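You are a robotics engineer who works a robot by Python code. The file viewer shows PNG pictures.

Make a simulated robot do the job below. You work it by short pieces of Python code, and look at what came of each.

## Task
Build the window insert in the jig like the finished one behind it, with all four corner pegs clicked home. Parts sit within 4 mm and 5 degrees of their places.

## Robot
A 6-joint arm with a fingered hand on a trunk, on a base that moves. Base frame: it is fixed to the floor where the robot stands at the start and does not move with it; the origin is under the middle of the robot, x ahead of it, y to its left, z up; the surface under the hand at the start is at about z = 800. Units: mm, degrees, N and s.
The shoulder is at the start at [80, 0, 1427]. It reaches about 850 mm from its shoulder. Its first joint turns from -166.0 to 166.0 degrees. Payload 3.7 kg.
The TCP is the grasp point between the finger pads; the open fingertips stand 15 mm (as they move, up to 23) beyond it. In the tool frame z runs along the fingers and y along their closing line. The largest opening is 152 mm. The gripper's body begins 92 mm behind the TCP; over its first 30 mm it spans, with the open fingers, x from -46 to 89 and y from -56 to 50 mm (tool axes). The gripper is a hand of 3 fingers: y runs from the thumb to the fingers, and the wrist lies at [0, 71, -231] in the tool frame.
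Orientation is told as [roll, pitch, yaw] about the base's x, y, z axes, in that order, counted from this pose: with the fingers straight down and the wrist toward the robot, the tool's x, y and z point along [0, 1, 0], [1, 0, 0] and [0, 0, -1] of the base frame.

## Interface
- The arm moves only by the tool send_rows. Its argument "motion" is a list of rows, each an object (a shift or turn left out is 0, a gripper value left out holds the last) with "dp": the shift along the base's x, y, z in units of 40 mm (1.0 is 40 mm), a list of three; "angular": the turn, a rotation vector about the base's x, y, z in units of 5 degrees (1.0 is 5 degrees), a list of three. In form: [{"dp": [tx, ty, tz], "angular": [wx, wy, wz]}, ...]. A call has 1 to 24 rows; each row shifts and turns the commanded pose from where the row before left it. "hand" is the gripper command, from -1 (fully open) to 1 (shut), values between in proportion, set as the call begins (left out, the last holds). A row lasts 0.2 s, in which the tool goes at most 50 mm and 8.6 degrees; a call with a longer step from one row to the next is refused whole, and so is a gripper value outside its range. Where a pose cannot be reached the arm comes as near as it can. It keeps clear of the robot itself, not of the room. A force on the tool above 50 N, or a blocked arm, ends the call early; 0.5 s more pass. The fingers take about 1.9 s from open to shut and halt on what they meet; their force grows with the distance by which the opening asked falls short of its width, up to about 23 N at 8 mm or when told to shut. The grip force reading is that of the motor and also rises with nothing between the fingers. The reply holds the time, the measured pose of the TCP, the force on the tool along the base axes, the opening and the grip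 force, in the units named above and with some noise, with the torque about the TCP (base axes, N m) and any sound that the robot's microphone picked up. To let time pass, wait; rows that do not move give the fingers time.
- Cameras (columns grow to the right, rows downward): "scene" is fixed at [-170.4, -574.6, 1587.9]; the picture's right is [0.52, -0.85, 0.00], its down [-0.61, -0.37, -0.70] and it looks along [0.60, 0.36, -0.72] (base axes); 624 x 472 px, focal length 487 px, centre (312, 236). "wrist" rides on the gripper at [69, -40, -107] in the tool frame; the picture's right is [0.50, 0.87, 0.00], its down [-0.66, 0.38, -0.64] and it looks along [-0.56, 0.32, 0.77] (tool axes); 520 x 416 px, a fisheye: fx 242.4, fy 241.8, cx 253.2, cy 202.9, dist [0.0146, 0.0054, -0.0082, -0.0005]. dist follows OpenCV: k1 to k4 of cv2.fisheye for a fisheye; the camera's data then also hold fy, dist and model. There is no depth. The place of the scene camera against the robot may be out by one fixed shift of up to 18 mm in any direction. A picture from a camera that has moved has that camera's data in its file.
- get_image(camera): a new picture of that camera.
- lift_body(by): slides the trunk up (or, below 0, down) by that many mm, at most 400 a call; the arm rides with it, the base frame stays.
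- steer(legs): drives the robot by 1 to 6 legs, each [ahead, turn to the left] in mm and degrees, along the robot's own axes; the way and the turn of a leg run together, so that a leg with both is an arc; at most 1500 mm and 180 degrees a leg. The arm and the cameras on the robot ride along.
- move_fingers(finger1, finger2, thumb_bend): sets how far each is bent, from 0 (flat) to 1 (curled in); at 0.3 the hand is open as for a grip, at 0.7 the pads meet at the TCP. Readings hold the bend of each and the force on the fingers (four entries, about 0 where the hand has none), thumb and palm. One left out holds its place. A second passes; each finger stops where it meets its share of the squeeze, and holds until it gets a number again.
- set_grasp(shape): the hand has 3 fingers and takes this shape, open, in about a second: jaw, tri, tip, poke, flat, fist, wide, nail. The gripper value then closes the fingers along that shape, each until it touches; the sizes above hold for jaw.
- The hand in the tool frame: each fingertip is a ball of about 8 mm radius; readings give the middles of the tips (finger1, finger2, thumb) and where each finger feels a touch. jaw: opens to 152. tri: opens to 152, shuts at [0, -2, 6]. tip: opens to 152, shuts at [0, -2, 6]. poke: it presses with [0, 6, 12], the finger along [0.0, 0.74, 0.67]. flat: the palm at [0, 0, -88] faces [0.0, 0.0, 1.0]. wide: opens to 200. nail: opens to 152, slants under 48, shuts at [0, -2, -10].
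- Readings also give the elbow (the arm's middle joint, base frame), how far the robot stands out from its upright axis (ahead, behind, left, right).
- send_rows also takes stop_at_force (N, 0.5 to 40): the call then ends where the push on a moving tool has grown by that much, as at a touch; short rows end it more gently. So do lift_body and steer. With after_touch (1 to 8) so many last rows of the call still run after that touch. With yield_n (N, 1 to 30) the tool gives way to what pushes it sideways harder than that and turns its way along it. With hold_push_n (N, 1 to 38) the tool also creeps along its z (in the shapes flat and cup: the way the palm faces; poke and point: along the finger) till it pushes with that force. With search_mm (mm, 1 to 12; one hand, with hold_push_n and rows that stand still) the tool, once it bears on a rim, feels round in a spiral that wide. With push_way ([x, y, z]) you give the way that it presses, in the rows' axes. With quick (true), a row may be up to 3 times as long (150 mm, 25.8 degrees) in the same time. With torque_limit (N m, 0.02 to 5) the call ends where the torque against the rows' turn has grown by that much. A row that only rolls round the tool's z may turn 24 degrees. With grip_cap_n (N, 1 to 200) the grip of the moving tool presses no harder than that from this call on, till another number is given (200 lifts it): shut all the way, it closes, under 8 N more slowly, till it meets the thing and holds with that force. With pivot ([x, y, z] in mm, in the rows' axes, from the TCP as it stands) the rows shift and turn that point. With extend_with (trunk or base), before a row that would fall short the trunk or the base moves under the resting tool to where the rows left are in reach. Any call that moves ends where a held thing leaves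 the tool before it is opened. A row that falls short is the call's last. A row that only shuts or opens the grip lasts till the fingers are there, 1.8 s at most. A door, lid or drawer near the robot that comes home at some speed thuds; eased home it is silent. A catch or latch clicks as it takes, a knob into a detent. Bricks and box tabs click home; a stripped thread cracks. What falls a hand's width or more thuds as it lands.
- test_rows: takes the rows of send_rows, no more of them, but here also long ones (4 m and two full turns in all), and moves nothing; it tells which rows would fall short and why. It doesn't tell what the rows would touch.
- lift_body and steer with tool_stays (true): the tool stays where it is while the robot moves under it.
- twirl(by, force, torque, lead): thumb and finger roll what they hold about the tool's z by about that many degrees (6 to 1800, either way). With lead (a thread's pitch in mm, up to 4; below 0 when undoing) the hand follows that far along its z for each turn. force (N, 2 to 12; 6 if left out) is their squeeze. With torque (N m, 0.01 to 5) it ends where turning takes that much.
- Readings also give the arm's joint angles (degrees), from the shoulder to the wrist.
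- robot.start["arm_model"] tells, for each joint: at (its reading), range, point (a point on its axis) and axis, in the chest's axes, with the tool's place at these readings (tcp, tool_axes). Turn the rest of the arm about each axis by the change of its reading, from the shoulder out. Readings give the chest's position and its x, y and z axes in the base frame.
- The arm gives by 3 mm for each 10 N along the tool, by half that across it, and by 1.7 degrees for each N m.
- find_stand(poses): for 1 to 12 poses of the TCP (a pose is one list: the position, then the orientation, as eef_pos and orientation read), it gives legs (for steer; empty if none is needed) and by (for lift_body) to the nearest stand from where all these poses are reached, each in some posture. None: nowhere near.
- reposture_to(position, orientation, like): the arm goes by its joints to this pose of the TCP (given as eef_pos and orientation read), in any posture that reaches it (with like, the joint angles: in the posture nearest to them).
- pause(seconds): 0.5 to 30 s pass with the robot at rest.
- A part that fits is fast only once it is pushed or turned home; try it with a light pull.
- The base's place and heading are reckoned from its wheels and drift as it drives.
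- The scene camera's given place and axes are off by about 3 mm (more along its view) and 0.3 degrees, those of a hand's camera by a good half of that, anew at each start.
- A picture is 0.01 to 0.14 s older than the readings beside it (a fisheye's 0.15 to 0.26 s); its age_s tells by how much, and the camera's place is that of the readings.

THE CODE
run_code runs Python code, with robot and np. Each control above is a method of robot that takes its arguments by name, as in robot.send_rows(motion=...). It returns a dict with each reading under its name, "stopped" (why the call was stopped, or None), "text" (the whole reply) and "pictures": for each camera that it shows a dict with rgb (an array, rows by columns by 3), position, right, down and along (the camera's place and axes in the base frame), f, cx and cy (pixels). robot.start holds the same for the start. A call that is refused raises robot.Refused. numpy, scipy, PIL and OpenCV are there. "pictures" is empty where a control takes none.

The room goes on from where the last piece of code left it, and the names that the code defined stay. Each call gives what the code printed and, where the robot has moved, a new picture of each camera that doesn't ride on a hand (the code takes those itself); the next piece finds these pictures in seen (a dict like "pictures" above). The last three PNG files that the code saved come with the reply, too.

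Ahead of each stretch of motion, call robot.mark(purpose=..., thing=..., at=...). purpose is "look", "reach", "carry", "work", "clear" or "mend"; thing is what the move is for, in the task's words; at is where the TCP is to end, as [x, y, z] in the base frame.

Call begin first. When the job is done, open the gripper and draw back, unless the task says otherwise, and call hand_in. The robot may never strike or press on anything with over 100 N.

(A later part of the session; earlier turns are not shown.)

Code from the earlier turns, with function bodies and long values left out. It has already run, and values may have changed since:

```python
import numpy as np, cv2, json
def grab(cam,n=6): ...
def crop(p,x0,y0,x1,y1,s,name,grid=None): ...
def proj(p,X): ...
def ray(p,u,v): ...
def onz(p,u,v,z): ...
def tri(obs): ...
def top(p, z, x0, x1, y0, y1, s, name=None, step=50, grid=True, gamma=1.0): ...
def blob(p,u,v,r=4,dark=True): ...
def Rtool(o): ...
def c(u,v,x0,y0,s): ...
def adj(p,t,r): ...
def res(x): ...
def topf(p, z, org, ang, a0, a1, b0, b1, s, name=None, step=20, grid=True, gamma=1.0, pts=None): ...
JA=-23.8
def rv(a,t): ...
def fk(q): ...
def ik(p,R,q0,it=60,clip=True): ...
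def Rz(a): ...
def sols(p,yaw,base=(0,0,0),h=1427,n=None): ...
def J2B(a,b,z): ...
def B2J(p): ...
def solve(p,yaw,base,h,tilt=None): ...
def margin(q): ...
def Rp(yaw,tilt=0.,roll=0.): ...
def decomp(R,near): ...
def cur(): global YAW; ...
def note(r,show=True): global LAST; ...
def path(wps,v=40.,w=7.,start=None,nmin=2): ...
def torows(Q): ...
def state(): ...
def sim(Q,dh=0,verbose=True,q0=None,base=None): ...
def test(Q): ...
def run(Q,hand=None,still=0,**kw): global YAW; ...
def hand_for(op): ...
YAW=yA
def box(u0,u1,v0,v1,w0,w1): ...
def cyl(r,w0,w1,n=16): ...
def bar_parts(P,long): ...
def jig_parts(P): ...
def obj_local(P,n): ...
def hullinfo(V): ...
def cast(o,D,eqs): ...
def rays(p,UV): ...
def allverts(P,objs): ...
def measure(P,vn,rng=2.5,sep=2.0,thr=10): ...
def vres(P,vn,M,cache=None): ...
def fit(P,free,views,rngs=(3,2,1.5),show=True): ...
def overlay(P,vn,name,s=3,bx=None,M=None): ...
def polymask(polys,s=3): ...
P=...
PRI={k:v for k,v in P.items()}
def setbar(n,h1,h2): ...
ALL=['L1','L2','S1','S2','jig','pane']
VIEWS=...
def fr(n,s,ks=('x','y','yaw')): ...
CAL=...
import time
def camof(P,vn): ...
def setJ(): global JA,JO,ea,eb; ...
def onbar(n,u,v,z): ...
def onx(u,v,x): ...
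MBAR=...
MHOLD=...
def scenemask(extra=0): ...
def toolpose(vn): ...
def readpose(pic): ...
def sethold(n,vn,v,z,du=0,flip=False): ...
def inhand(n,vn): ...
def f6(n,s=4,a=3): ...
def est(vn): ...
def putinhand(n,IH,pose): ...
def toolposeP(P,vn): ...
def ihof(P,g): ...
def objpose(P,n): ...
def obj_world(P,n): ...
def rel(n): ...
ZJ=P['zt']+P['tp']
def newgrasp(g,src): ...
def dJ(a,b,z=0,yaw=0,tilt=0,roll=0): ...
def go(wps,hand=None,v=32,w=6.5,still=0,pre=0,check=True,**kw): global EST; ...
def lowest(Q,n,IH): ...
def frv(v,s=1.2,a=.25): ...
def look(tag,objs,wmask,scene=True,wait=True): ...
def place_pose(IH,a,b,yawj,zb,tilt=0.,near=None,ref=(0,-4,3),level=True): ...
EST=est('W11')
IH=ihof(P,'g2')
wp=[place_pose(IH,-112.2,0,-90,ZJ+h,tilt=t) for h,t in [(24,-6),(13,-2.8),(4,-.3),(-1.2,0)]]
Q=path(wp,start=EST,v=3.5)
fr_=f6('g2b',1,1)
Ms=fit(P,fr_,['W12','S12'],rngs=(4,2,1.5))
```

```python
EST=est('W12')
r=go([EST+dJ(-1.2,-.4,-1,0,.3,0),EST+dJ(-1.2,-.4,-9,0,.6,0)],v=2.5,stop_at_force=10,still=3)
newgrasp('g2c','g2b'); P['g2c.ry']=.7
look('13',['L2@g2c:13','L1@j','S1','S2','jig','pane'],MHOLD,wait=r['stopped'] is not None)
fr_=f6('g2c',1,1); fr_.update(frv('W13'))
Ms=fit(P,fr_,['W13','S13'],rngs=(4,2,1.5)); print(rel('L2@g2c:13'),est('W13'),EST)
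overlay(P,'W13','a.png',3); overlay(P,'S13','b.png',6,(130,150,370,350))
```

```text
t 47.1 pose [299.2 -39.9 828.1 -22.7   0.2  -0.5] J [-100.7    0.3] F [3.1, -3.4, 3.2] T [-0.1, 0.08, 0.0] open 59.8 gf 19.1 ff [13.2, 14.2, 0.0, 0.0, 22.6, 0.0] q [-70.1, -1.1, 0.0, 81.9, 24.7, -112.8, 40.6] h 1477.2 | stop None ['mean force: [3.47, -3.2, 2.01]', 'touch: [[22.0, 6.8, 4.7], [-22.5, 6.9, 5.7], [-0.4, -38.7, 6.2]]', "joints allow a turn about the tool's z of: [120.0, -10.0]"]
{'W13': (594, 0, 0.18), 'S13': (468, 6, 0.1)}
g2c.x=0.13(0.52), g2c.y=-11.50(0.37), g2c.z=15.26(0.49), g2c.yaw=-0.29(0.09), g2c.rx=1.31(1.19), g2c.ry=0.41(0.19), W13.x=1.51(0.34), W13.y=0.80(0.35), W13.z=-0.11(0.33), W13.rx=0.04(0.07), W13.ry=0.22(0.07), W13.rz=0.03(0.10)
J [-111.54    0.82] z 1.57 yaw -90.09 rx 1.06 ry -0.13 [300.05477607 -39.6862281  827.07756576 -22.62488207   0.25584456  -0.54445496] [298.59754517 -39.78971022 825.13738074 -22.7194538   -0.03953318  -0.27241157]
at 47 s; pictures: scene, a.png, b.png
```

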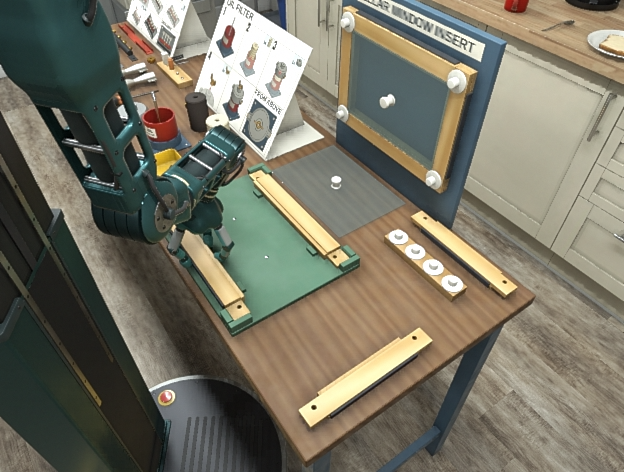

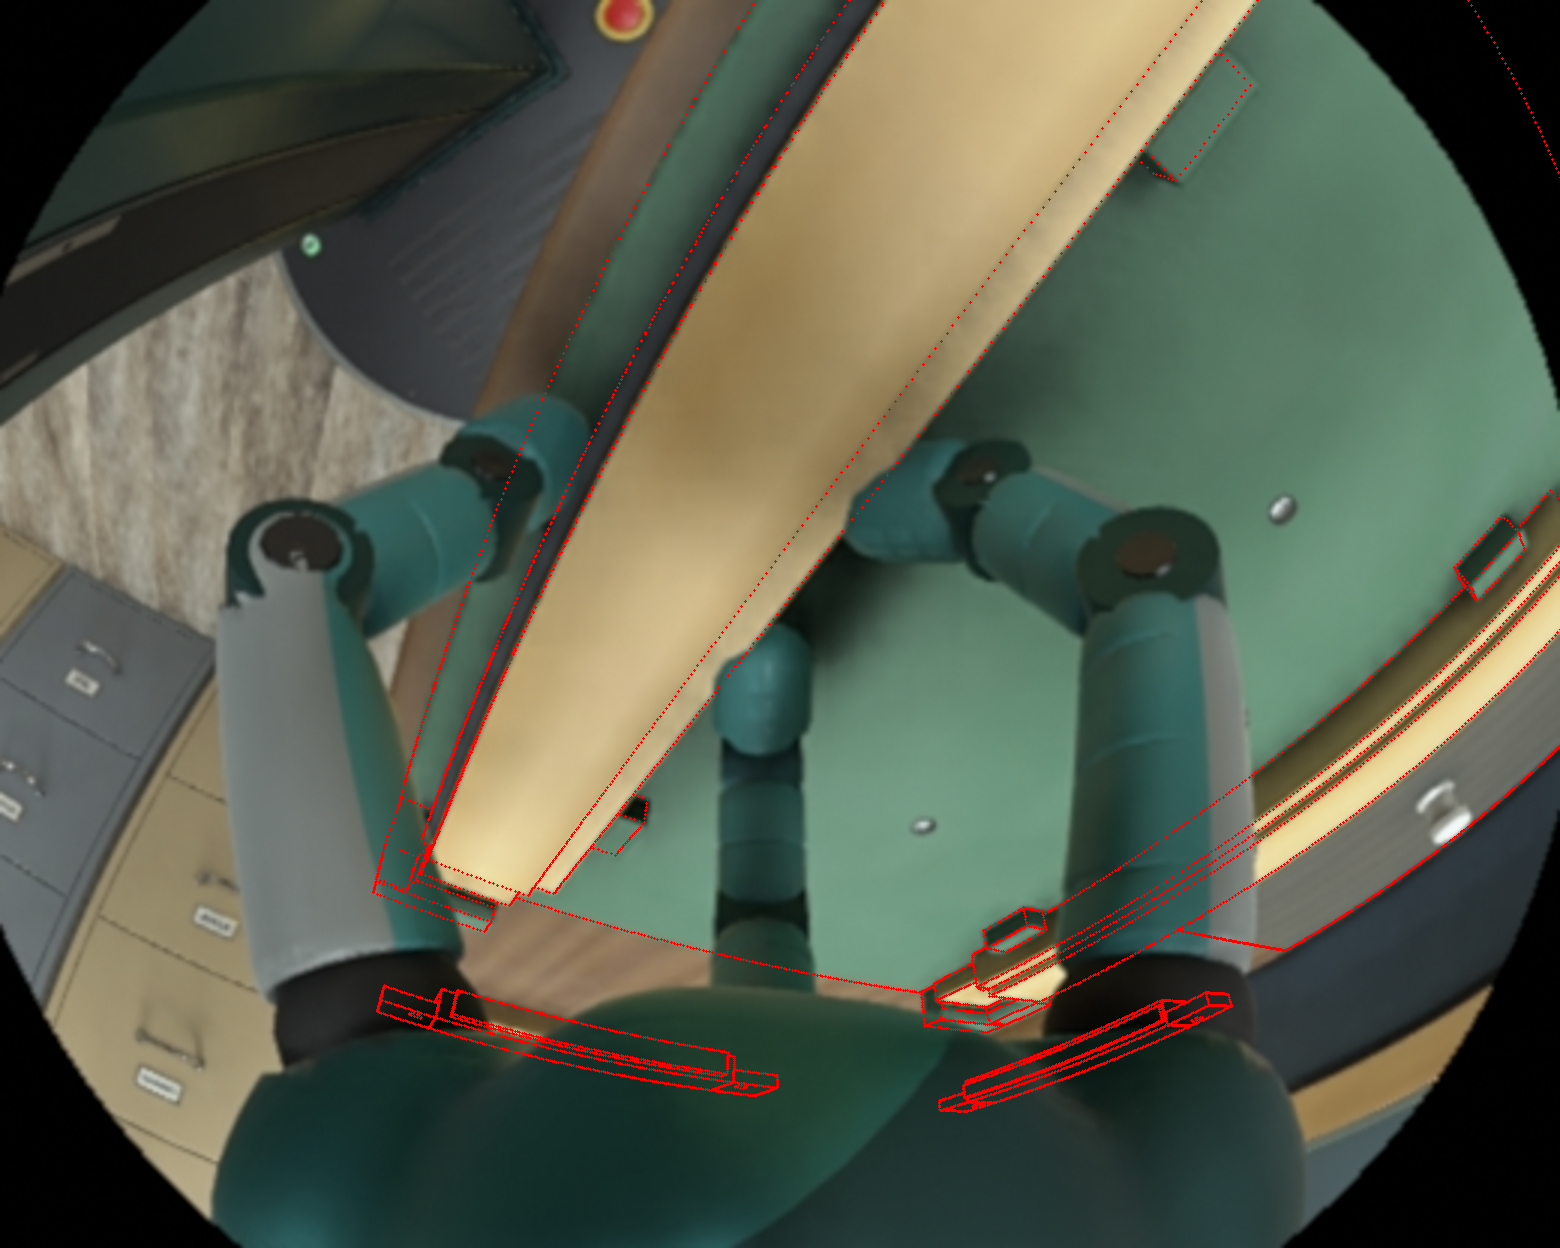

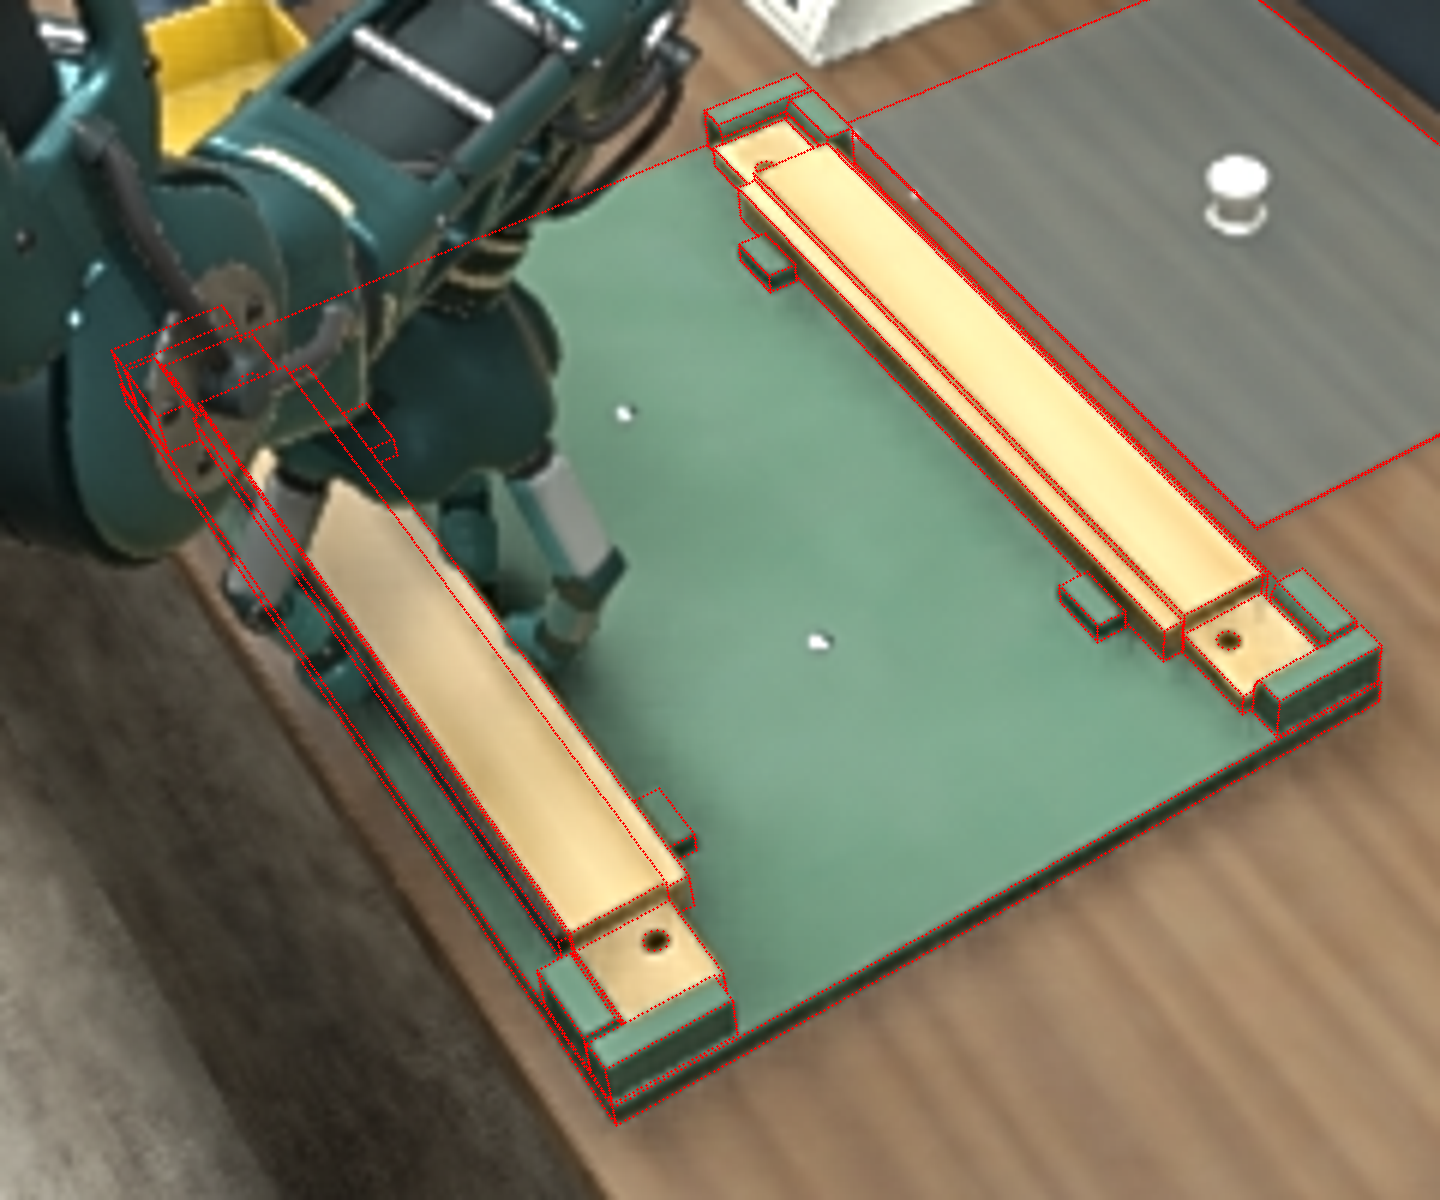

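```python
P.update({'L2@j.x':-111.5,'L2@j.y':.6,'L2@j.z':.8,'L2@j.yaw':-90})
E0=est('W13'); E0[2]-=.7
g=onbar('S2',0,-19.5,816.3); gy=P['S2.yaw']-90; print(g,gy,B2J(g))
up=E0+dJ(0,0,24,0,-7,0); m1=np.r_[J2B(-70,-25,872),-45,-7,0]; via=np.r_[J2B(200,-275,875),-185,0,0]
Q=path([up,m1,via],start=E0,v=40,w=8); print(len(Q)); qs=sim(Q); print([l[1] for l in lowest(Q,'L2',IH)])
for dh in (-115,-125,-135):
    print(dh); sim([via,np.r_[g[:2],850,gy,0,0],np.r_[g,gy,0,0]],dh=dh,q0=qs[-1])
```

```text
[ 584.30567913 -475.15046881  816.3       ] -202.8025625923933 [ 330.92703871 -290.2572742 ]
25
[300 -40 826 -23   0  -1] [ -70   -1   81   25 -113   40] e0.0 m2.5 [ 123 -128 1135]
[300 -40 834 -23  -2  -1] [ -71   -3   86   24 -112   42] e0.0 m2.5 [ 112 -131 1135]
[300 -40 853 -23  -7  -1] [ -74   -6   94   23 -113   46] e0.0 m2.0 [  93 -136 1134]
[306 -52 865 -31  -7   0] [ -70   -7   98   25 -114   50] e0.0 m1.4 [  89 -137 1134]
[312 -64 870 -38  -7   0] [ -66   -7   99   26 -113   55] e0.0 m2.2 [  87 -137 1134]
[319 -77 872 -46  -7   0] [ -62   -7   99   28 -111   58] e0.0 m3.6 [  87 -137 1134]
[325 -91 872 -54  -7   0] [ -58   -7   99   29 -110   62] e0.0 m5.2 [  88 -136 1134]
[ 332 -106  873  -62   -7    0] [ -54   -7   99   30 -108   65] e0.0 m7.0 [  90 -136 1134]
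[ 340 -121  873  -69   -7    0] [ -50   -6   98   31 -106   69] e0.0 m8.8 [  93 -136 1134]
[ 347 -137  873  -77   -7    0] [ -46   -5   98   32 -104   72] e0.0 m10.7 [  97 -136 1134]
[ 354 -153  874  -85   -6    0] [ -43   -4   97   32 -102   76] e0.0 m12.9 [ 102 -138 1134]
[ 362 -169  874  -92   -6    0] [ -39   -3   96   33 -100   80] e0.0 m15.2 [ 108 -140 1134]
[ 370 -186  874 -100   -6    0] [-36  -2  95  34 -97  83] e0.0 m17.6 [ 114 -143 1135]
[ 378 -204  874 -108   -6    0] [-33  -1  93  34 -95  87] e0.0 m20.3 [ 121 -147 1135]
[ 386 -222  874 -116   -5    0] [-30   0  92  35 -92  91] e0.0 m23.3 [ 128 -152 1136]
[ 395 -240  875 -123   -5    0] [-27   2  90  35 -89  95] e0.0 m26.4 [ 135 -158 1137]
[ 403 -260  875 -131   -4    0] [-25   4  88  35 -85  99] e0.0 m29.9 [ 143 -165 1139]
[ 412 -279  875 -139   -4    0] [-23   6  85  35 -81 103] e0.0 m33.5 [ 151 -173 1141]
[ 421 -300  875 -146   -3    0] [-21   7  83  35 -77 108] e0.0 m37.5 [ 159 -181 1143]
[ 430 -320  875 -154   -3    0] [-19  10  80  34 -73 112] e0.0 m41.7 [ 167 -190 1146]
[ 440 -342  875 -162   -2    0] [-17  12  77  33 -69 117] e0.0 m46.3 [ 176 -200 1150]
[ 449 -364  875 -170   -1    0] [-16  14  73  32 -64 122] e0.0 m50.2 [ 185 -211 1155]
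[ 459 -387  875 -177   -1    0] [-15  17  69  30 -59 127] e0.0 m44.9 [ 195 -222 1161]
[ 466 -402  875 -182    0    0] [-14  19  66  29 -55 131] e0.0 m41.2 [ 203 -231 1166]
[ 470 -410  875 -185    0    0] [-14  20  64  28 -53 133] e0.0 m39.3 [ 207 -235 1169]
[811, 817, 832, 844, 849, 851, 851, 852, 852, 853, 853, 854, 854, 854, 855, 855, 856, 856, 857, 857, 858, 858, 859, 859, 859]
-115
[ 470 -410  875 -185    0    0] [-14  20  90  23 -76 145] e0.0 m27.2 [ 205 -233 1053]
[ 584 -475  850 -203    0    0] [-19  47  34  13 -42 160] e0.0 m11.9 [ 315 -298 1156]
[ 584 -475  816 -203    0    0] [-19  44  34  12 -39 161] e10.8 m11.3 [ 306 -292 1142]
-125
[ 470 -410  875 -185    0    0] [-14  20  91  23 -78 146] e0.0 m26.4 [ 206 -235 1043]
[ 584 -475  850 -203    0    0] [-19  46  38  12 -46 161] e0.0 m10.8 [ 312 -296 1141]
[ 584 -475  816 -203    0    0] [-19  53  17  16 -31 156] e2.6 m15.0 [ 329 -309 1172]
-135
[ 470 -410  875 -185    0    0] [-14  20  93  23 -80 146] e0.0 m25.6 [ 208 -236 1035]
[ 584 -475  850 -203    0    0] [-19  45  42  11 -49 162] e0.0 m10.0 [ 310 -294 1127]
[ 584 -475  816 -203    0    0] [-19  50  25  15 -36 158] e0.0 m14.3 [ 323 -304 1150]
at 47 s; pictures: none, as the robot has not moved
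```

```python
EST=E0.copy()
robot.mark(purpose="clear",thing="second long bar of the window insert",at=up[:3].round().tolist())
note(robot.send_rows(motion=[{'dp':[0,0,0]}],hand=hand_for(80)))
robot.mark(purpose="reach",thing="first short bar of the window insert",at=g.round().tolist())
r=go([up,m1,via],v=40,w=8)
if r['stopped'] is None:
    r=note(robot.lift_body(by=-140,tool_stays=True))
    EST=cur(); r=go([np.r_[J2B(305,-288,872),gy+3],np.r_[g[:2],850,gy]],v=32,still=1); print(r['fingertips'])
    look('14',['L2@j','L1@j','S1','S2','jig','pane'],MBAR)
    fr_=frv('W14'); fr_.update(fr('L2@j',1,('x','y','z','yaw')))
    Ms=fit(P,fr_,['W14','S14'],rngs=(4,2,1.5)); print(rel('L2@j'),est('W14'),EST)
    overlay(P,'W14','a.png',3); overlay(P,'S14','b.png',4,(130,100,540,350))
```

```text
t 49.5 pose [300.1 -39.8 827.9 -22.7   0.1  -0.6] J [-99.9   0.8] F [-0.1, 0.4, 0.0] T [0.0, -0.03, -0.01] open 81.0 gf 0.0 ff [0.3, 0.0, 0.1, 0.1, 0.0, 0.0] q [-70.2, -1.0, 0.0, 81.9, 24.7, -113.0, 40.7] h 1477.0 | stop None ['mean force: [0.52, -0.33, -0.39]', "joints allow a turn about the tool's z of: [120.0, 0.0]"]
t 54.8 pose [ 466.1 -411.1  874.8 -185.1   -0.1    0. ] J [ 197.1 -277.1] F [0.0, -1.3, 1.1] T [0.04, 0.02, 0.0] open 80.0 gf 0.0 ff [0.0, 0.1, 0.1, 0.0, 0.0, 0.0] q [-14.0, 19.7, 0.0, 64.6, 28.1, -53.8, 133.0] h 1477.0 | stop None ["joints allow a turn about the tool's z of: [20.0, -70.0]"]
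t 57.3 pose [ 466.6 -411.   877.8 -185.    -0.1    0.1] J [ 197.6 -276.8] F [0.4, -0.3, -0.4] T [0.03, -0.04, 0.01] open 80.0 gf 0.1 ff [0.0, 0.1, 0.0, 0.1, 0.0, 0.0] q [-14.1, 20.4, 0.0, 94.1, 22.7, -81.2, 146.7] h 1339.9 | stop None []
t 59.1 pose [ 584.6 -474.6  846.7 -202.8   -0.1    0.2] J [ 331.  -289.6] F [0.4, 0.2, -0.7] T [0.02, 0.0, -0.03] open 79.9 gf 0.0 ff [0.1, 0.0, 0.0, 0.0, 0.0, 0.1] q [-19.5, 45.5, 0.0, 42.0, 11.1, -48.8, 162.2] h 1340.0 | stop None ["joints allow a turn about the tool's z of: [0.0, -30.0]"]
[[41.7, 23.4, 5.5], [-42.1, 24.4, 6.4], [0.3, -48.4, 5.6]]
t 59.6 pose [ 584.6 -474.7  846.9 -202.7    0.     0.3] J [ 331.  -289.7] F [0.1, 0.6, -0.7] T [0.02, -0.01, -0.01] open 79.9 gf 0.0 ff [0.0, 0.0, 0.0, 0.1, 0.1, 0.0] q [-19.5, 45.2, 0.0, 42.4, 11.1, -48.8, 162.2] h 1340.0 | stop None ['mean force: [0.04, -0.14, 0.36]']
{'W14': (321, 3, 0.1), 'S14': (402, 5, 0.09)}
W14.x=0.01(0.27), W14.y=0.16(0.41), W14.z=-0.26(0.34), W14.rx=0.02(0.08), W14.ry=0.04(0.07), W14.rz=0.17(0.05), L2@j.x=-111.95(0.38), L2@j.y=1.17(0.66), L2@j.z=1.07(0.83), L2@j.yaw=-90.02(0.15)
J [-111.95    1.17] z 1.07 yaw -90.02 rx 0.00 ry 0.00 [ 584.27507636 -473.01401898  846.75756677 -202.60082948   -0.02780567    0.24826782] [ 584.30567913 -475.15046881  850.         -202.80256259    0.            0.        ]
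at 60 s; pictures: scene, a.png, b.png
```

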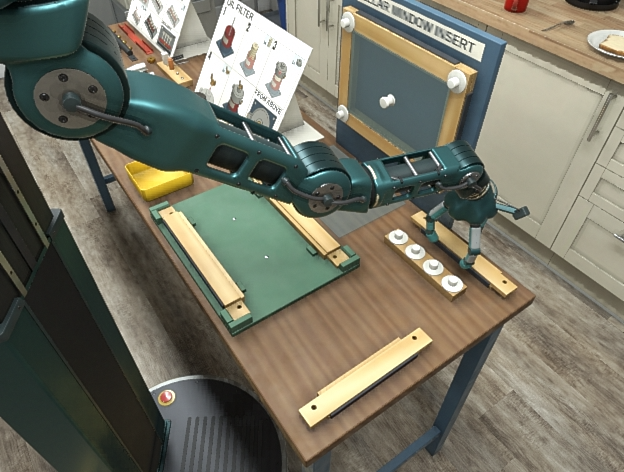

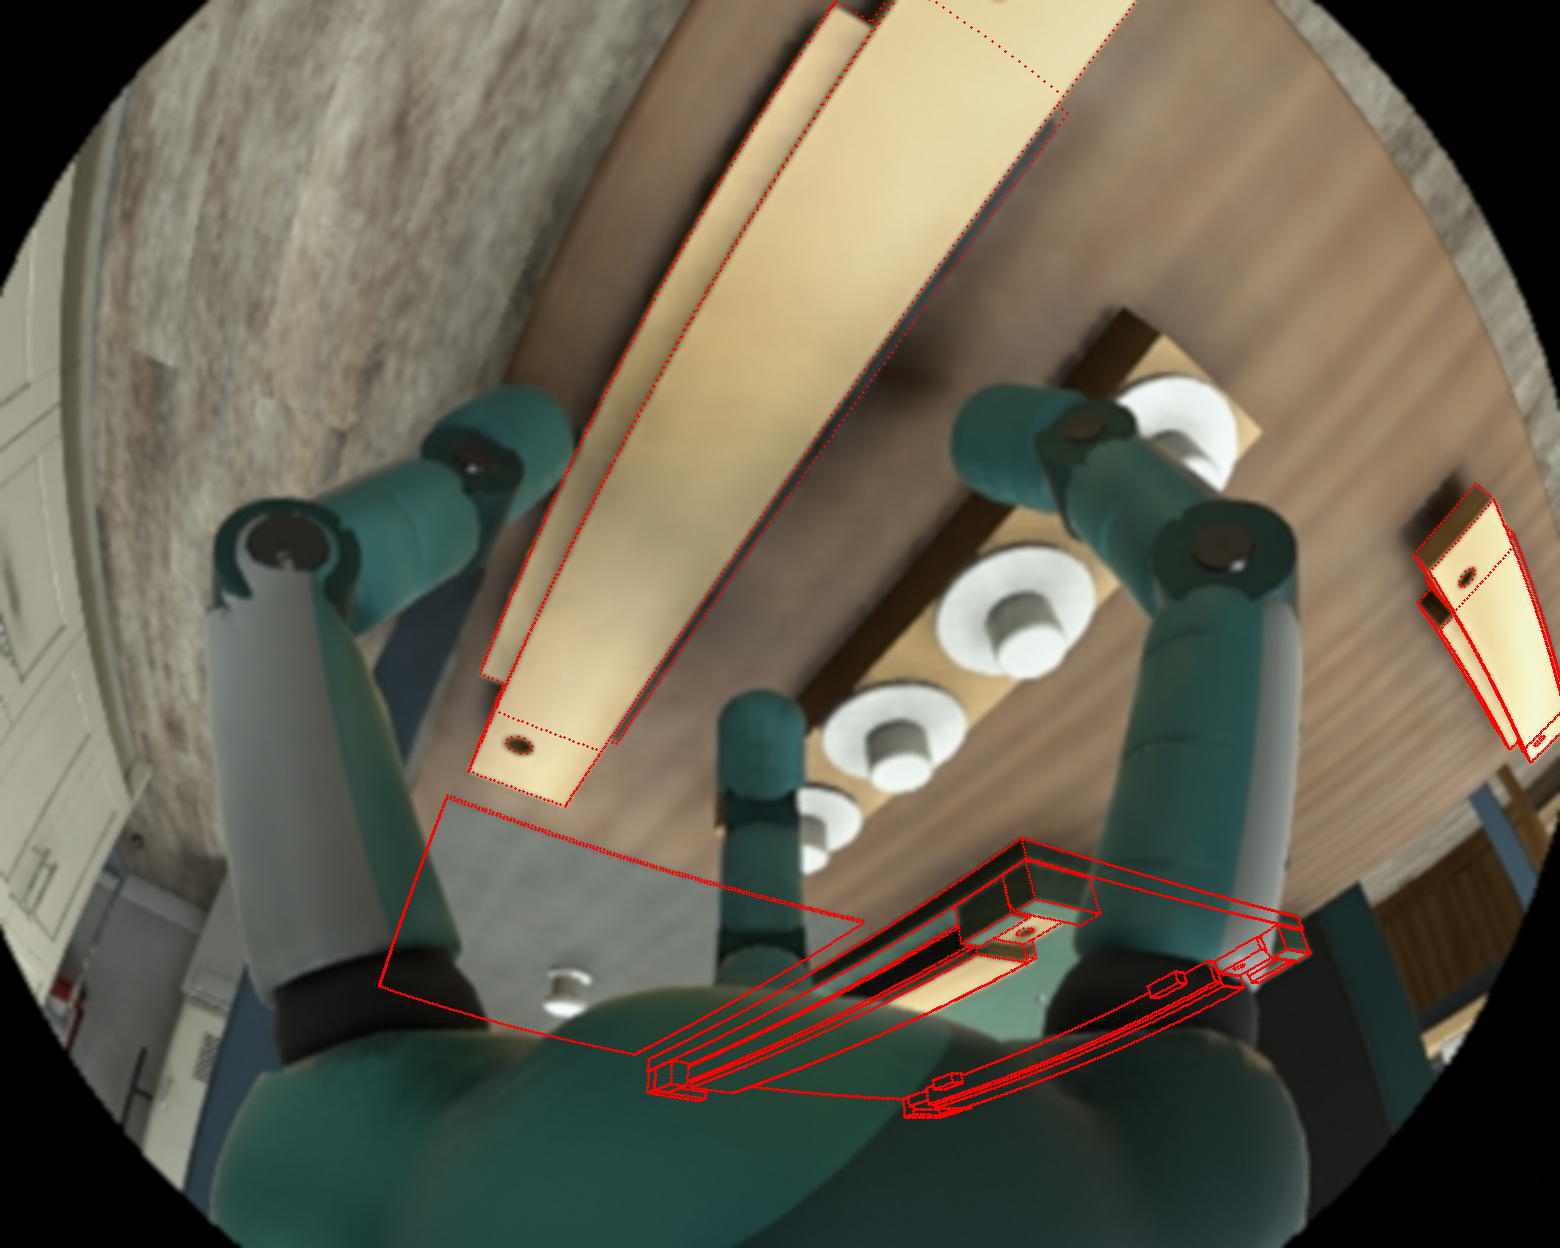

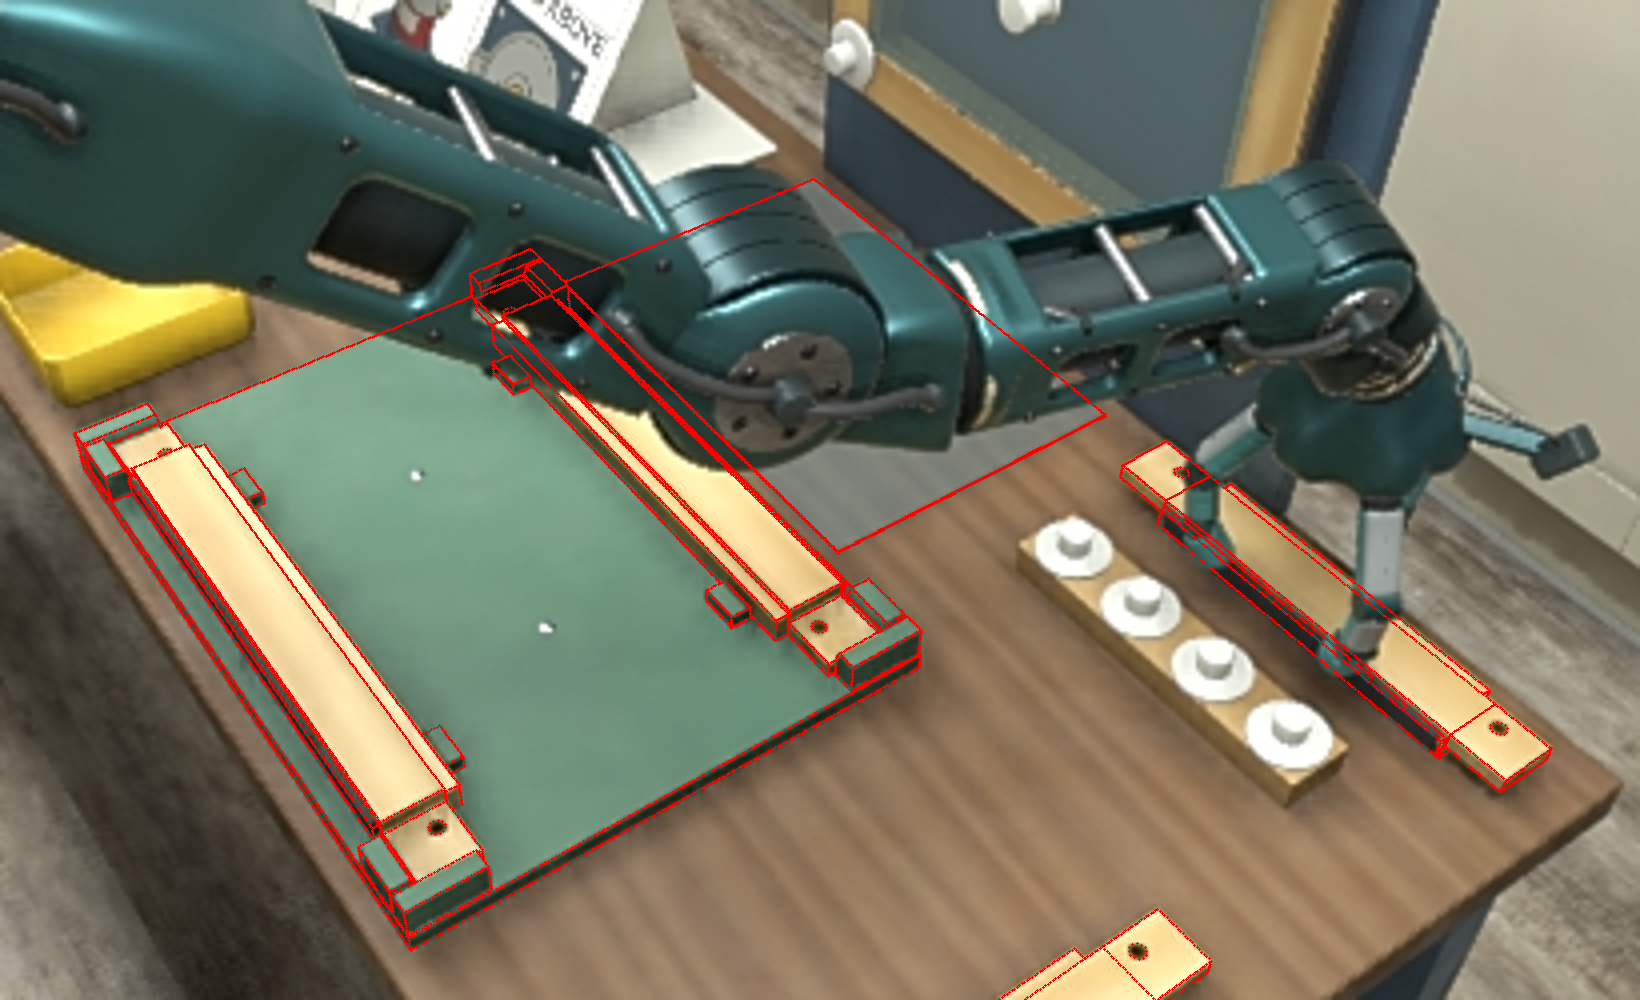

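```python
EST=est('W14'); g=onbar('S2',0,-17.4,816.3)
r=go([np.r_[g[:2],836,gy],np.r_[g,gy]],v=7,stop_at_force=4)
if r['stopped'] is None:
    r=note(robot.send_rows(motion=[{'dp':[0,0,0]}],hand=hand_for(53))); print(r['fingertips'],r['bend'])
    if r['gripper_force']>10:
        robot.mark(purpose="carry",thing="first short bar of the window insert",at=J2B(0,-177,827).round().tolist())
        r=note(robot.lift_body(by=62)); EST[2]+=62
        P.update({'g3.x':0,'g3.y':-19.8,'g3.z':16,'g3.yaw':180,'g3.rx':0,'g3.ry':0})
        look('15',['S2@g3:15','L2@j','L1@j','S1','jig','pane'],MHOLD)
        fr_=frv('W15'); fr_.update(f6('g3',1.5,1))
        Ms=fit(P,fr_,['W15','S15'],rngs=(5,3,1.5)); print(rel('S2@g3:15'),est('W15'),EST)
        overlay(P,'W15','a.png',3); overlay(P,'S15','b.png',7,(360,130,560,320))
```

```text
t 61.5 pose [ 585.7 -477.2  817.4 -203.     0.1    0.1] J [ 333.  -291.6] F [-0.2, -0.8, 0.0] T [-0.01, 0.0, -0.03] open 79.9 gf 0.1 ff [0.0, 0.1, 0.1, 0.0, 0.0, 0.1] q [-19.3, 49.7, 0.0, 27.0, 13.9, -38.1, 158.8] h 1337.1 | stop None ["joints allow a turn about the tool's z of: [0.0, -10.0]"]
t 62.8 pose [ 585.3 -477.5  818.4 -203.     0.1    0.1] J [ 332.8 -292. ] F [-0.2, 0.2, 0.3] T [-0.02, 0.02, 0.03] open 58.9 gf 18.9 ff [12.5, 11.4, 0.0, 0.1, 23.8, 0.1] q [-19.2, 49.5, 0.0, 27.3, 13.9, -38.2, 158.7] h 1337.2 | stop None ['mean force: [-0.11, 0.39, 0.08]', 'touch: [[23.7, 7.5, 4.6], [-22.9, 8.1, 4.5], [0.0, -37.6, 6.0]]', "joints allow a turn about the tool's z of: [0.0, -10.0]"]
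[[22.2, 11.8, 2.8], [-22.9, 12.6, 3.0], [-0.3, -42.5, 6.1]] [0.62, 0.61, 0.52]
t 64.1 pose [ 585.3 -477.7  878.6 -203.     0.1    0.1] J [ 332.8 -292.2] F [0.0, -0.6, -1.4] T [0.0, -0.01, 0.02] open 58.9 gf 17.3 ff [10.3, 9.8, 0.0, 0.0, 20.1, 0.0] q [-19.3, 49.3, 0.0, 27.9, 13.7, -38.6, 158.9] h 1398.7 | stop None ['touch: [[22.7, 8.1, 4.3], [-24.5, 8.2, 4.4], [0.4, -38.0, 5.9]]']
t 64.7 pose [ 585.5 -477.8  879.1 -203.     0.1    0.1] J [ 333.1 -292.2] F [-0.2, -0.4, -0.7] T [-0.03, 0.0, 0.0] open 59.4 gf 18.5 ff [10.1, 9.4, 0.0, 0.0, 19.6, 0.0] q [-19.3, 49.3, 0.0, 27.9, 13.7, -38.7, 159.0] h 1398.8 | stop None ['mean force: [-0.09, 0.2, -1.11]', 'touch: [[23.2, 7.6, 4.3], [-24.3, 8.2, 3.0], [-0.3, -38.3, 6.1]]']
{'W15': (320, 3, 0.09), 'S15': (454, 5, 0.05)}
W15.x=-0.37(0.58), W15.y=-0.01(0.60), W15.z=0.38(0.51), W15.rx=0.05(0.08), W15.ry=0.03(0.09), W15.rz=0.10(0.09), g3.x=-0.31(0.63), g3.y=-18.67(0.23), g3.z=16.73(0.39), g3.yaw=180.05(0.08), g3.rx=-0.84(0.68), g3.ry=0.05(0.17)
J [ 350.44 -290.15] z 52.25 yaw -90.09 rx -0.83 ry 0.05 [ 585.01968556 -475.62736452  879.28451394 -202.95953606    0.00246822    0.00432864] [ 586.24155535 -475.96433813  878.3        -202.80256259    0.            0.        ]
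at 65 s; pictures: scene, a.png, b.png
```

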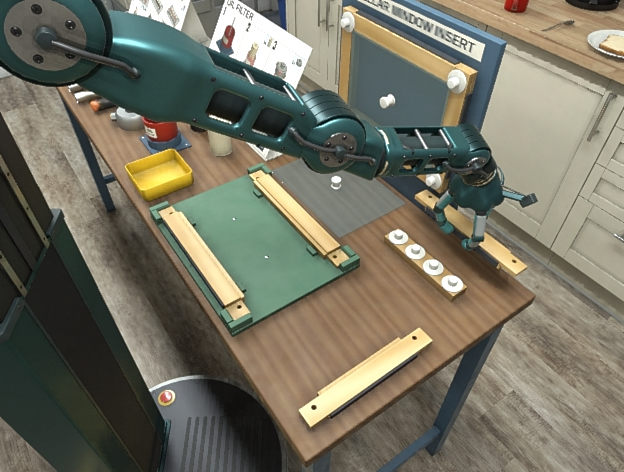

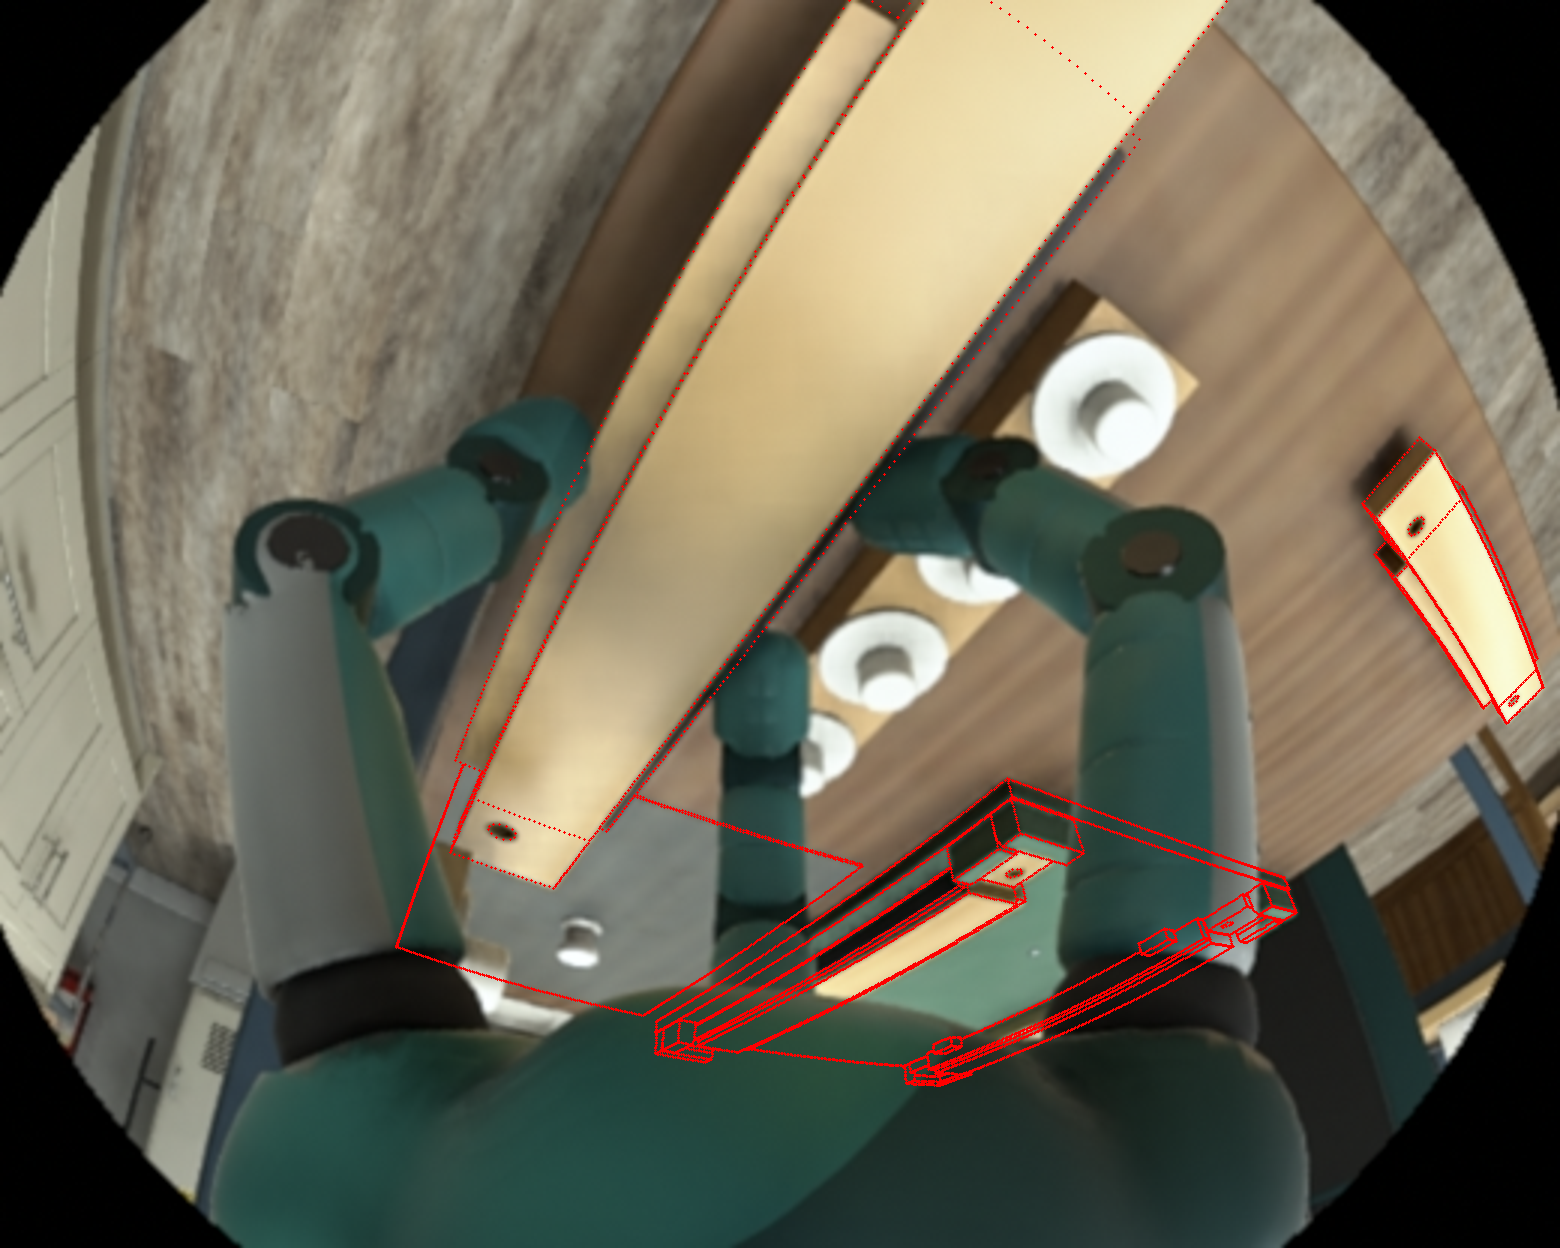

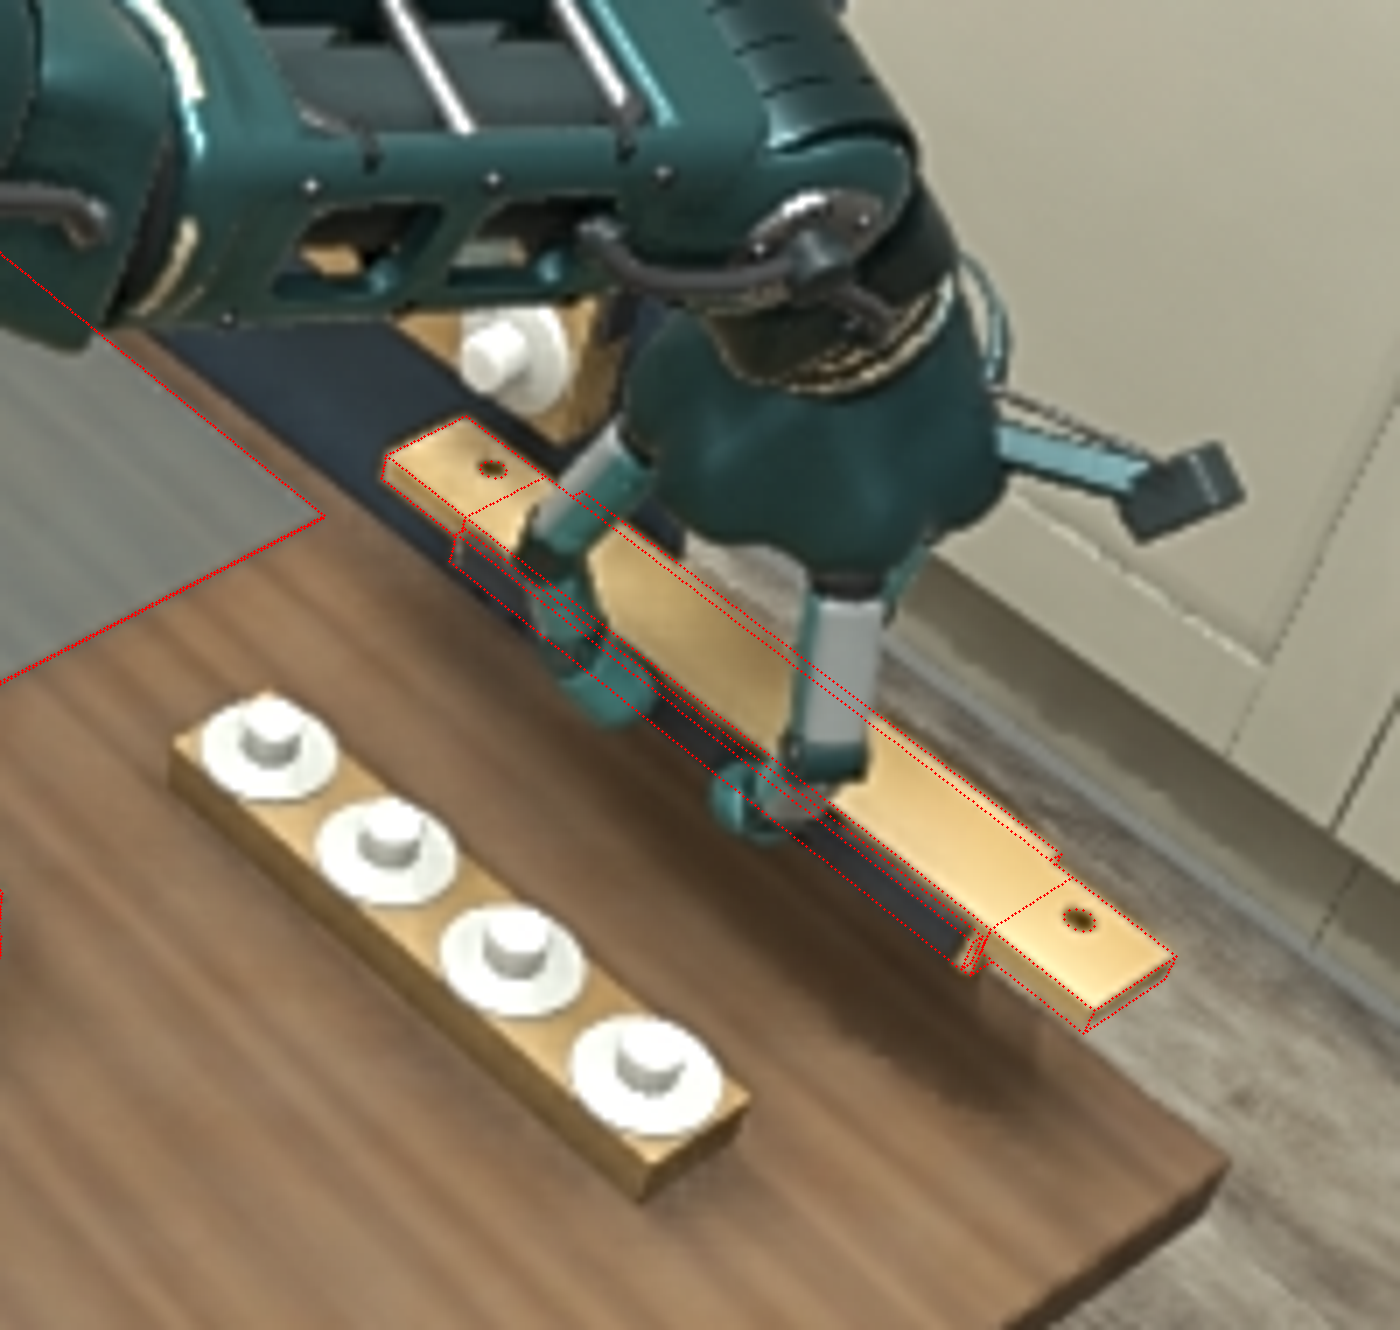

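```python
SHAPE='HL HS T Tl vo vi shL shS en leL leS lw dp seL seS sw s0 s1 tp pa pb bh ch cw A B bt a0 b0 ia0 ia1 ib0 ib1 ih qa qb qt'.split()
for k in SHAPE: PRI[k]=P[k]
PRI.update(pa=150,pb=195,zt=800)
free=dict(CAL); free['zt']=.7; free.update({k:1.5 for k in SHAPE}); free.update(pa=.3,pb=.3); free.update(fr('st1',6))
for n in ALL: free.update(fr(n,5))
for v in ('W0','W11','W13','W14','W15'): free.update(frv(v,.9,.15))
for v in ('W1','W3','W9'): free.update(frv(v,3,.8))
for n in ('L1@j','L2@j'): free.update(fr(n,1.5,('x','y','z','yaw')))
for g_ in ('g2','g2c','g3'): free.update(f6(g_,1.5,1))
t=time.time(); Ms=fit(P,free,['S0','W0','W1','W3','W9','W11','S11','W13','W14','S14','W15','S15'],rngs=(1.5,)); setJ(); print(time.time()-t)
ZJ=P['zt']+P['tp']; EST=est('W15'); IH=ihof(P,'g3')
hov=place_pose(IH,.3,-P['HL'],0,ZJ+25,near=-113)
m1=np.r_[J2B(190,-255,878),-165,0,0]
Q=path([m1,hov],start=EST); sim(Q); test(Q); print(lowest(Q,'S2',IH))
```

```text
{'S0': (720, 8, 0.04), 'W0': (525, 5, 0.06), 'W1': (665, 0, 0.07), 'W3': (806, 1, 0.08), 'W9': (601, 1, 0.08), 'W11': (591, 0, 0.13), 'S11': (496, 5, 0.08), 'W13': (625, 0, 0.16), 'W14': (321, 3, 0.08), 'S14': (402, 5, 0.07), 'W15': (320, 3, 0.08), 'S15': (454, 5, 0.05)}
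sc.x=-0.67(1.80), sc.y=-7.06(2.19), sc.z=-14.61(1.63), sc.rx=-0.33(0.06), sc.ry=-0.03(0.07), sc.rz=-0.07(0.15), he.x=1.81(0.62), he.y=-0.43(0.55), he.z=0.06(0.60), he.rx=0.00(0.07), he.ry=-0.04(0.07), he.rz=-0.14(0.10), zt=800.24(0.54), HL=156.50(0.29), HS=111.68(0.20), T=19.05(0.14), Tl=9.40(0.18), vo=22.90(0.12), vi=11.12(0.13), shL=11.50(0.39), shS=11.57(1.14), en=23.22(0.24), leL=11.55(0.66), leS=20.43(0.53), lw=8.04(0.10), dp=3.40(0.11), seL=12.99(1.50), seS=12.30(1.39), sw=3.88(0.10), s0=3.84(0.31), s1=15.09(0.24), tp=10.08(0.15), pa=149.96(0.20), pb=195.10(0.24), bh=18.57(0.21), ch=5.10(0.54), cw=2.37(0.38), A=135.71(0.35), B=180.49(0.42), bt=13.50(0.35), a0=105.44(0.30), b0=150.13(0.58), ia0=80.48(0.29), ia1=91.65(0.59), ib0=100.36(0.53), ib1=123.88(0.36), ih=8.56(0.28), qa=99.06(0.41), qb=144.13(0.48), qt=1.69(0.55), st1.x=5.55(1.24), st1.y=5.23(1.31), st1.yaw=0.94(0.16), L1.x=328.86(0.59), L1.y=-318.94(0.59), L1.yaw=-23.49(0.13), L2.x=296.82(0.64), L2.y=-390.82(0.63), L2.yaw=-25.57(0.13), S1.x=240.48(0.69), S1.y=-445.26(0.70), S1.yaw=-22.01(0.13), S2.x=601.93(0.70), S2.y=-482.81(0.69), S2.yaw=-112.82(0.13), jig.x=391.30(0.65), jig.y=-79.74(0.57), jig.yaw=-22.78(0.12), pane.x=650.59(0.81), pane.y=-145.82(0.83), pane.yaw=-22.81(0.21), W0.x=-0.03(0.86), W0.y=0.11(0.86), W0.z=-0.69(0.57), W0.rx=0.05(0.11), W0.ry=-0.01(0.10), W0.rz=0.01(0.13), W11.x=0.16(0.68), W11.y=0.61(0.72), W11.z=-0.44(0.57), W11.rx=0.12(0.09), W11.ry=-0.01(0.09), W11.rz=0.04(0.11), W13.x=0.34(0.67), W13.y=0.03(0.71), W13.z=0.05(0.50), W13.rx=-0.02(0.09), W13.ry=0.12(0.09), W13.rz=0.01(0.11), W14.x=-0.14(0.67), W14.y=-0.22(0.68), W14.z=0.10(0.50), W14.rx=0.06(0.09), W14.ry=0.03(0.09), W14.rz=0.06(0.10), W15.x=-0.30(0.68), W15.y=-0.12(0.67), W15.z=0.61(0.55), W15.rx=0.09(0.09), W15.ry=0.05(0.09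), W15.rz=0.06(0.10), W1.x=0.23(1.26), W1.y=-0.80(1.23), W1.z=0.28(0.51), W1.rx=0.28(0.09), W1.ry=-0.29(0.11), W1.rz=-0.15(0.15), W3.x=-0.02(0.72), W3.y=-1.47(0.74), W3.z=2.08(0.46), W3.rx=-0.01(0.09), W3.ry=0.02(0.10), W3.rz=0.10(0.10), W9.x=0.48(0.80), W9.y=-0.64(0.76), W9.z=-1.27(0.48), W9.rx=-0.16(0.10), W9.ry=-0.06(0.10), W9.rz=0.19(0.11), L1@j.x=112.14(0.31), L1@j.y=-0.05(0.41), L1@j.z=1.16(0.23), L1@j.yaw=90.14(0.10), L2@j.x=-111.83(0.45), L2@j.y=1.03(0.81), L2@j.z=0.98(1.01), L2@j.yaw=-89.99(0.13), g2.x=-0.07(0.85), g2.y=-10.98(0.62), g2.z=15.64(0.68), g2.yaw=-0.09(0.12), g2.rx=1.90(1.61), g2.ry=0.32(0.17), g2c.x=0.83(1.30), g2c.y=-11.29(0.55), g2c.z=15.30(0.66), g2c.yaw=-0.24(0.14), g2c.rx=1.24(1.26), g2c.ry=0.36(0.23), g3.x=-0.09(0.77), g3.y=-18.21(0.55), g3.z=17.04(0.65), g3.yaw=180.15(0.13), g3.rx=-0.99(0.82), g3.ry=0.06(0.19)
18.19623589515686
[ 585 -476  880 -203    0    0] [-19  48  30  13 -40 159] e0.0 m12.5 [ 319 -301 1199]
[ 578 -471  880 -201    0    0] [-19  45  37  15 -44 157] e0.0 m14.9 [ 307 -294 1181]
[ 563 -461  880 -196    0    0] [-18  39  48  18 -51 152] e0.0 m19.9 [ 288 -284 1157]
[ 541 -446  879 -189    0    0] [-17  33  59  22 -58 145] e0.0 m27.0 [ 265 -272 1133]
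[ 519 -430  879 -182    0    0] [-16  29  68  25 -65 138] e0.0 m33.6 [ 245 -260 1116]
[ 498 -414  879 -175    0    0] [-15  24  75  29 -71 132] e0.0 m39.7 [ 227 -249 1103]
[ 478 -397  878 -168    0    0] [-14  21  81  32 -77 127] e0.0 m38.4 [ 210 -238 1092]
[ 457 -379  878 -161    0    0] [-14  17  86  34 -82 121] e0.0 m32.8 [ 195 -226 1083]
[ 437 -361  876 -154    0    0] [-13  14  90  37 -87 116] e0.0 m27.6 [ 180 -215 1076]
[ 418 -343  874 -148    0    0] [-13  11  95  38 -92 111] e0.0 m22.6 [ 166 -203 1070]
[ 398 -323  870 -141    0    0] [-13   7  98  40 -97 106] e0.0 m18.0 [ 152 -190 1065]
[ 379 -304  867 -134    0    0] [ -13    4  101   41 -101  101] e0.0 m13.8 [ 138 -177 1061]
[ 360 -283  862 -127    0    0] [ -13    1  104   42 -105   96] e0.0 m10.0 [ 124 -164 1058]
[ 342 -262  857 -120    0    0] [ -14   -2  107   42 -108   91] e0.0 m6.6 [ 110 -150 1056]
[ 330 -248  854 -115    0    0] [ -15   -5  108   41 -110   87] e0.0 m4.6 [ 100 -141 1056]
[ 324 -241  852 -113    0    0] [ -16   -6  109   41 -111   86] e0.0 m3.8 [  95 -137 1056]
every row is in reach
fingertips at the last pose, as now bent (base frame): [[340.0, -265.0, 850.0], [297.0, -246.0, 850.0], [341.0, -203.0, 847.0]]
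[(862, 863), (862, 863), (862, 863), (862, 863), (862, 863), (861, 863), (861, 862), (860, 861), (859, 860), (856, 858), (853, 854), (849, 851), (845, 846), (840, 841), (837, 838), (835, 836)]
at 65 s; pictures: scene
```

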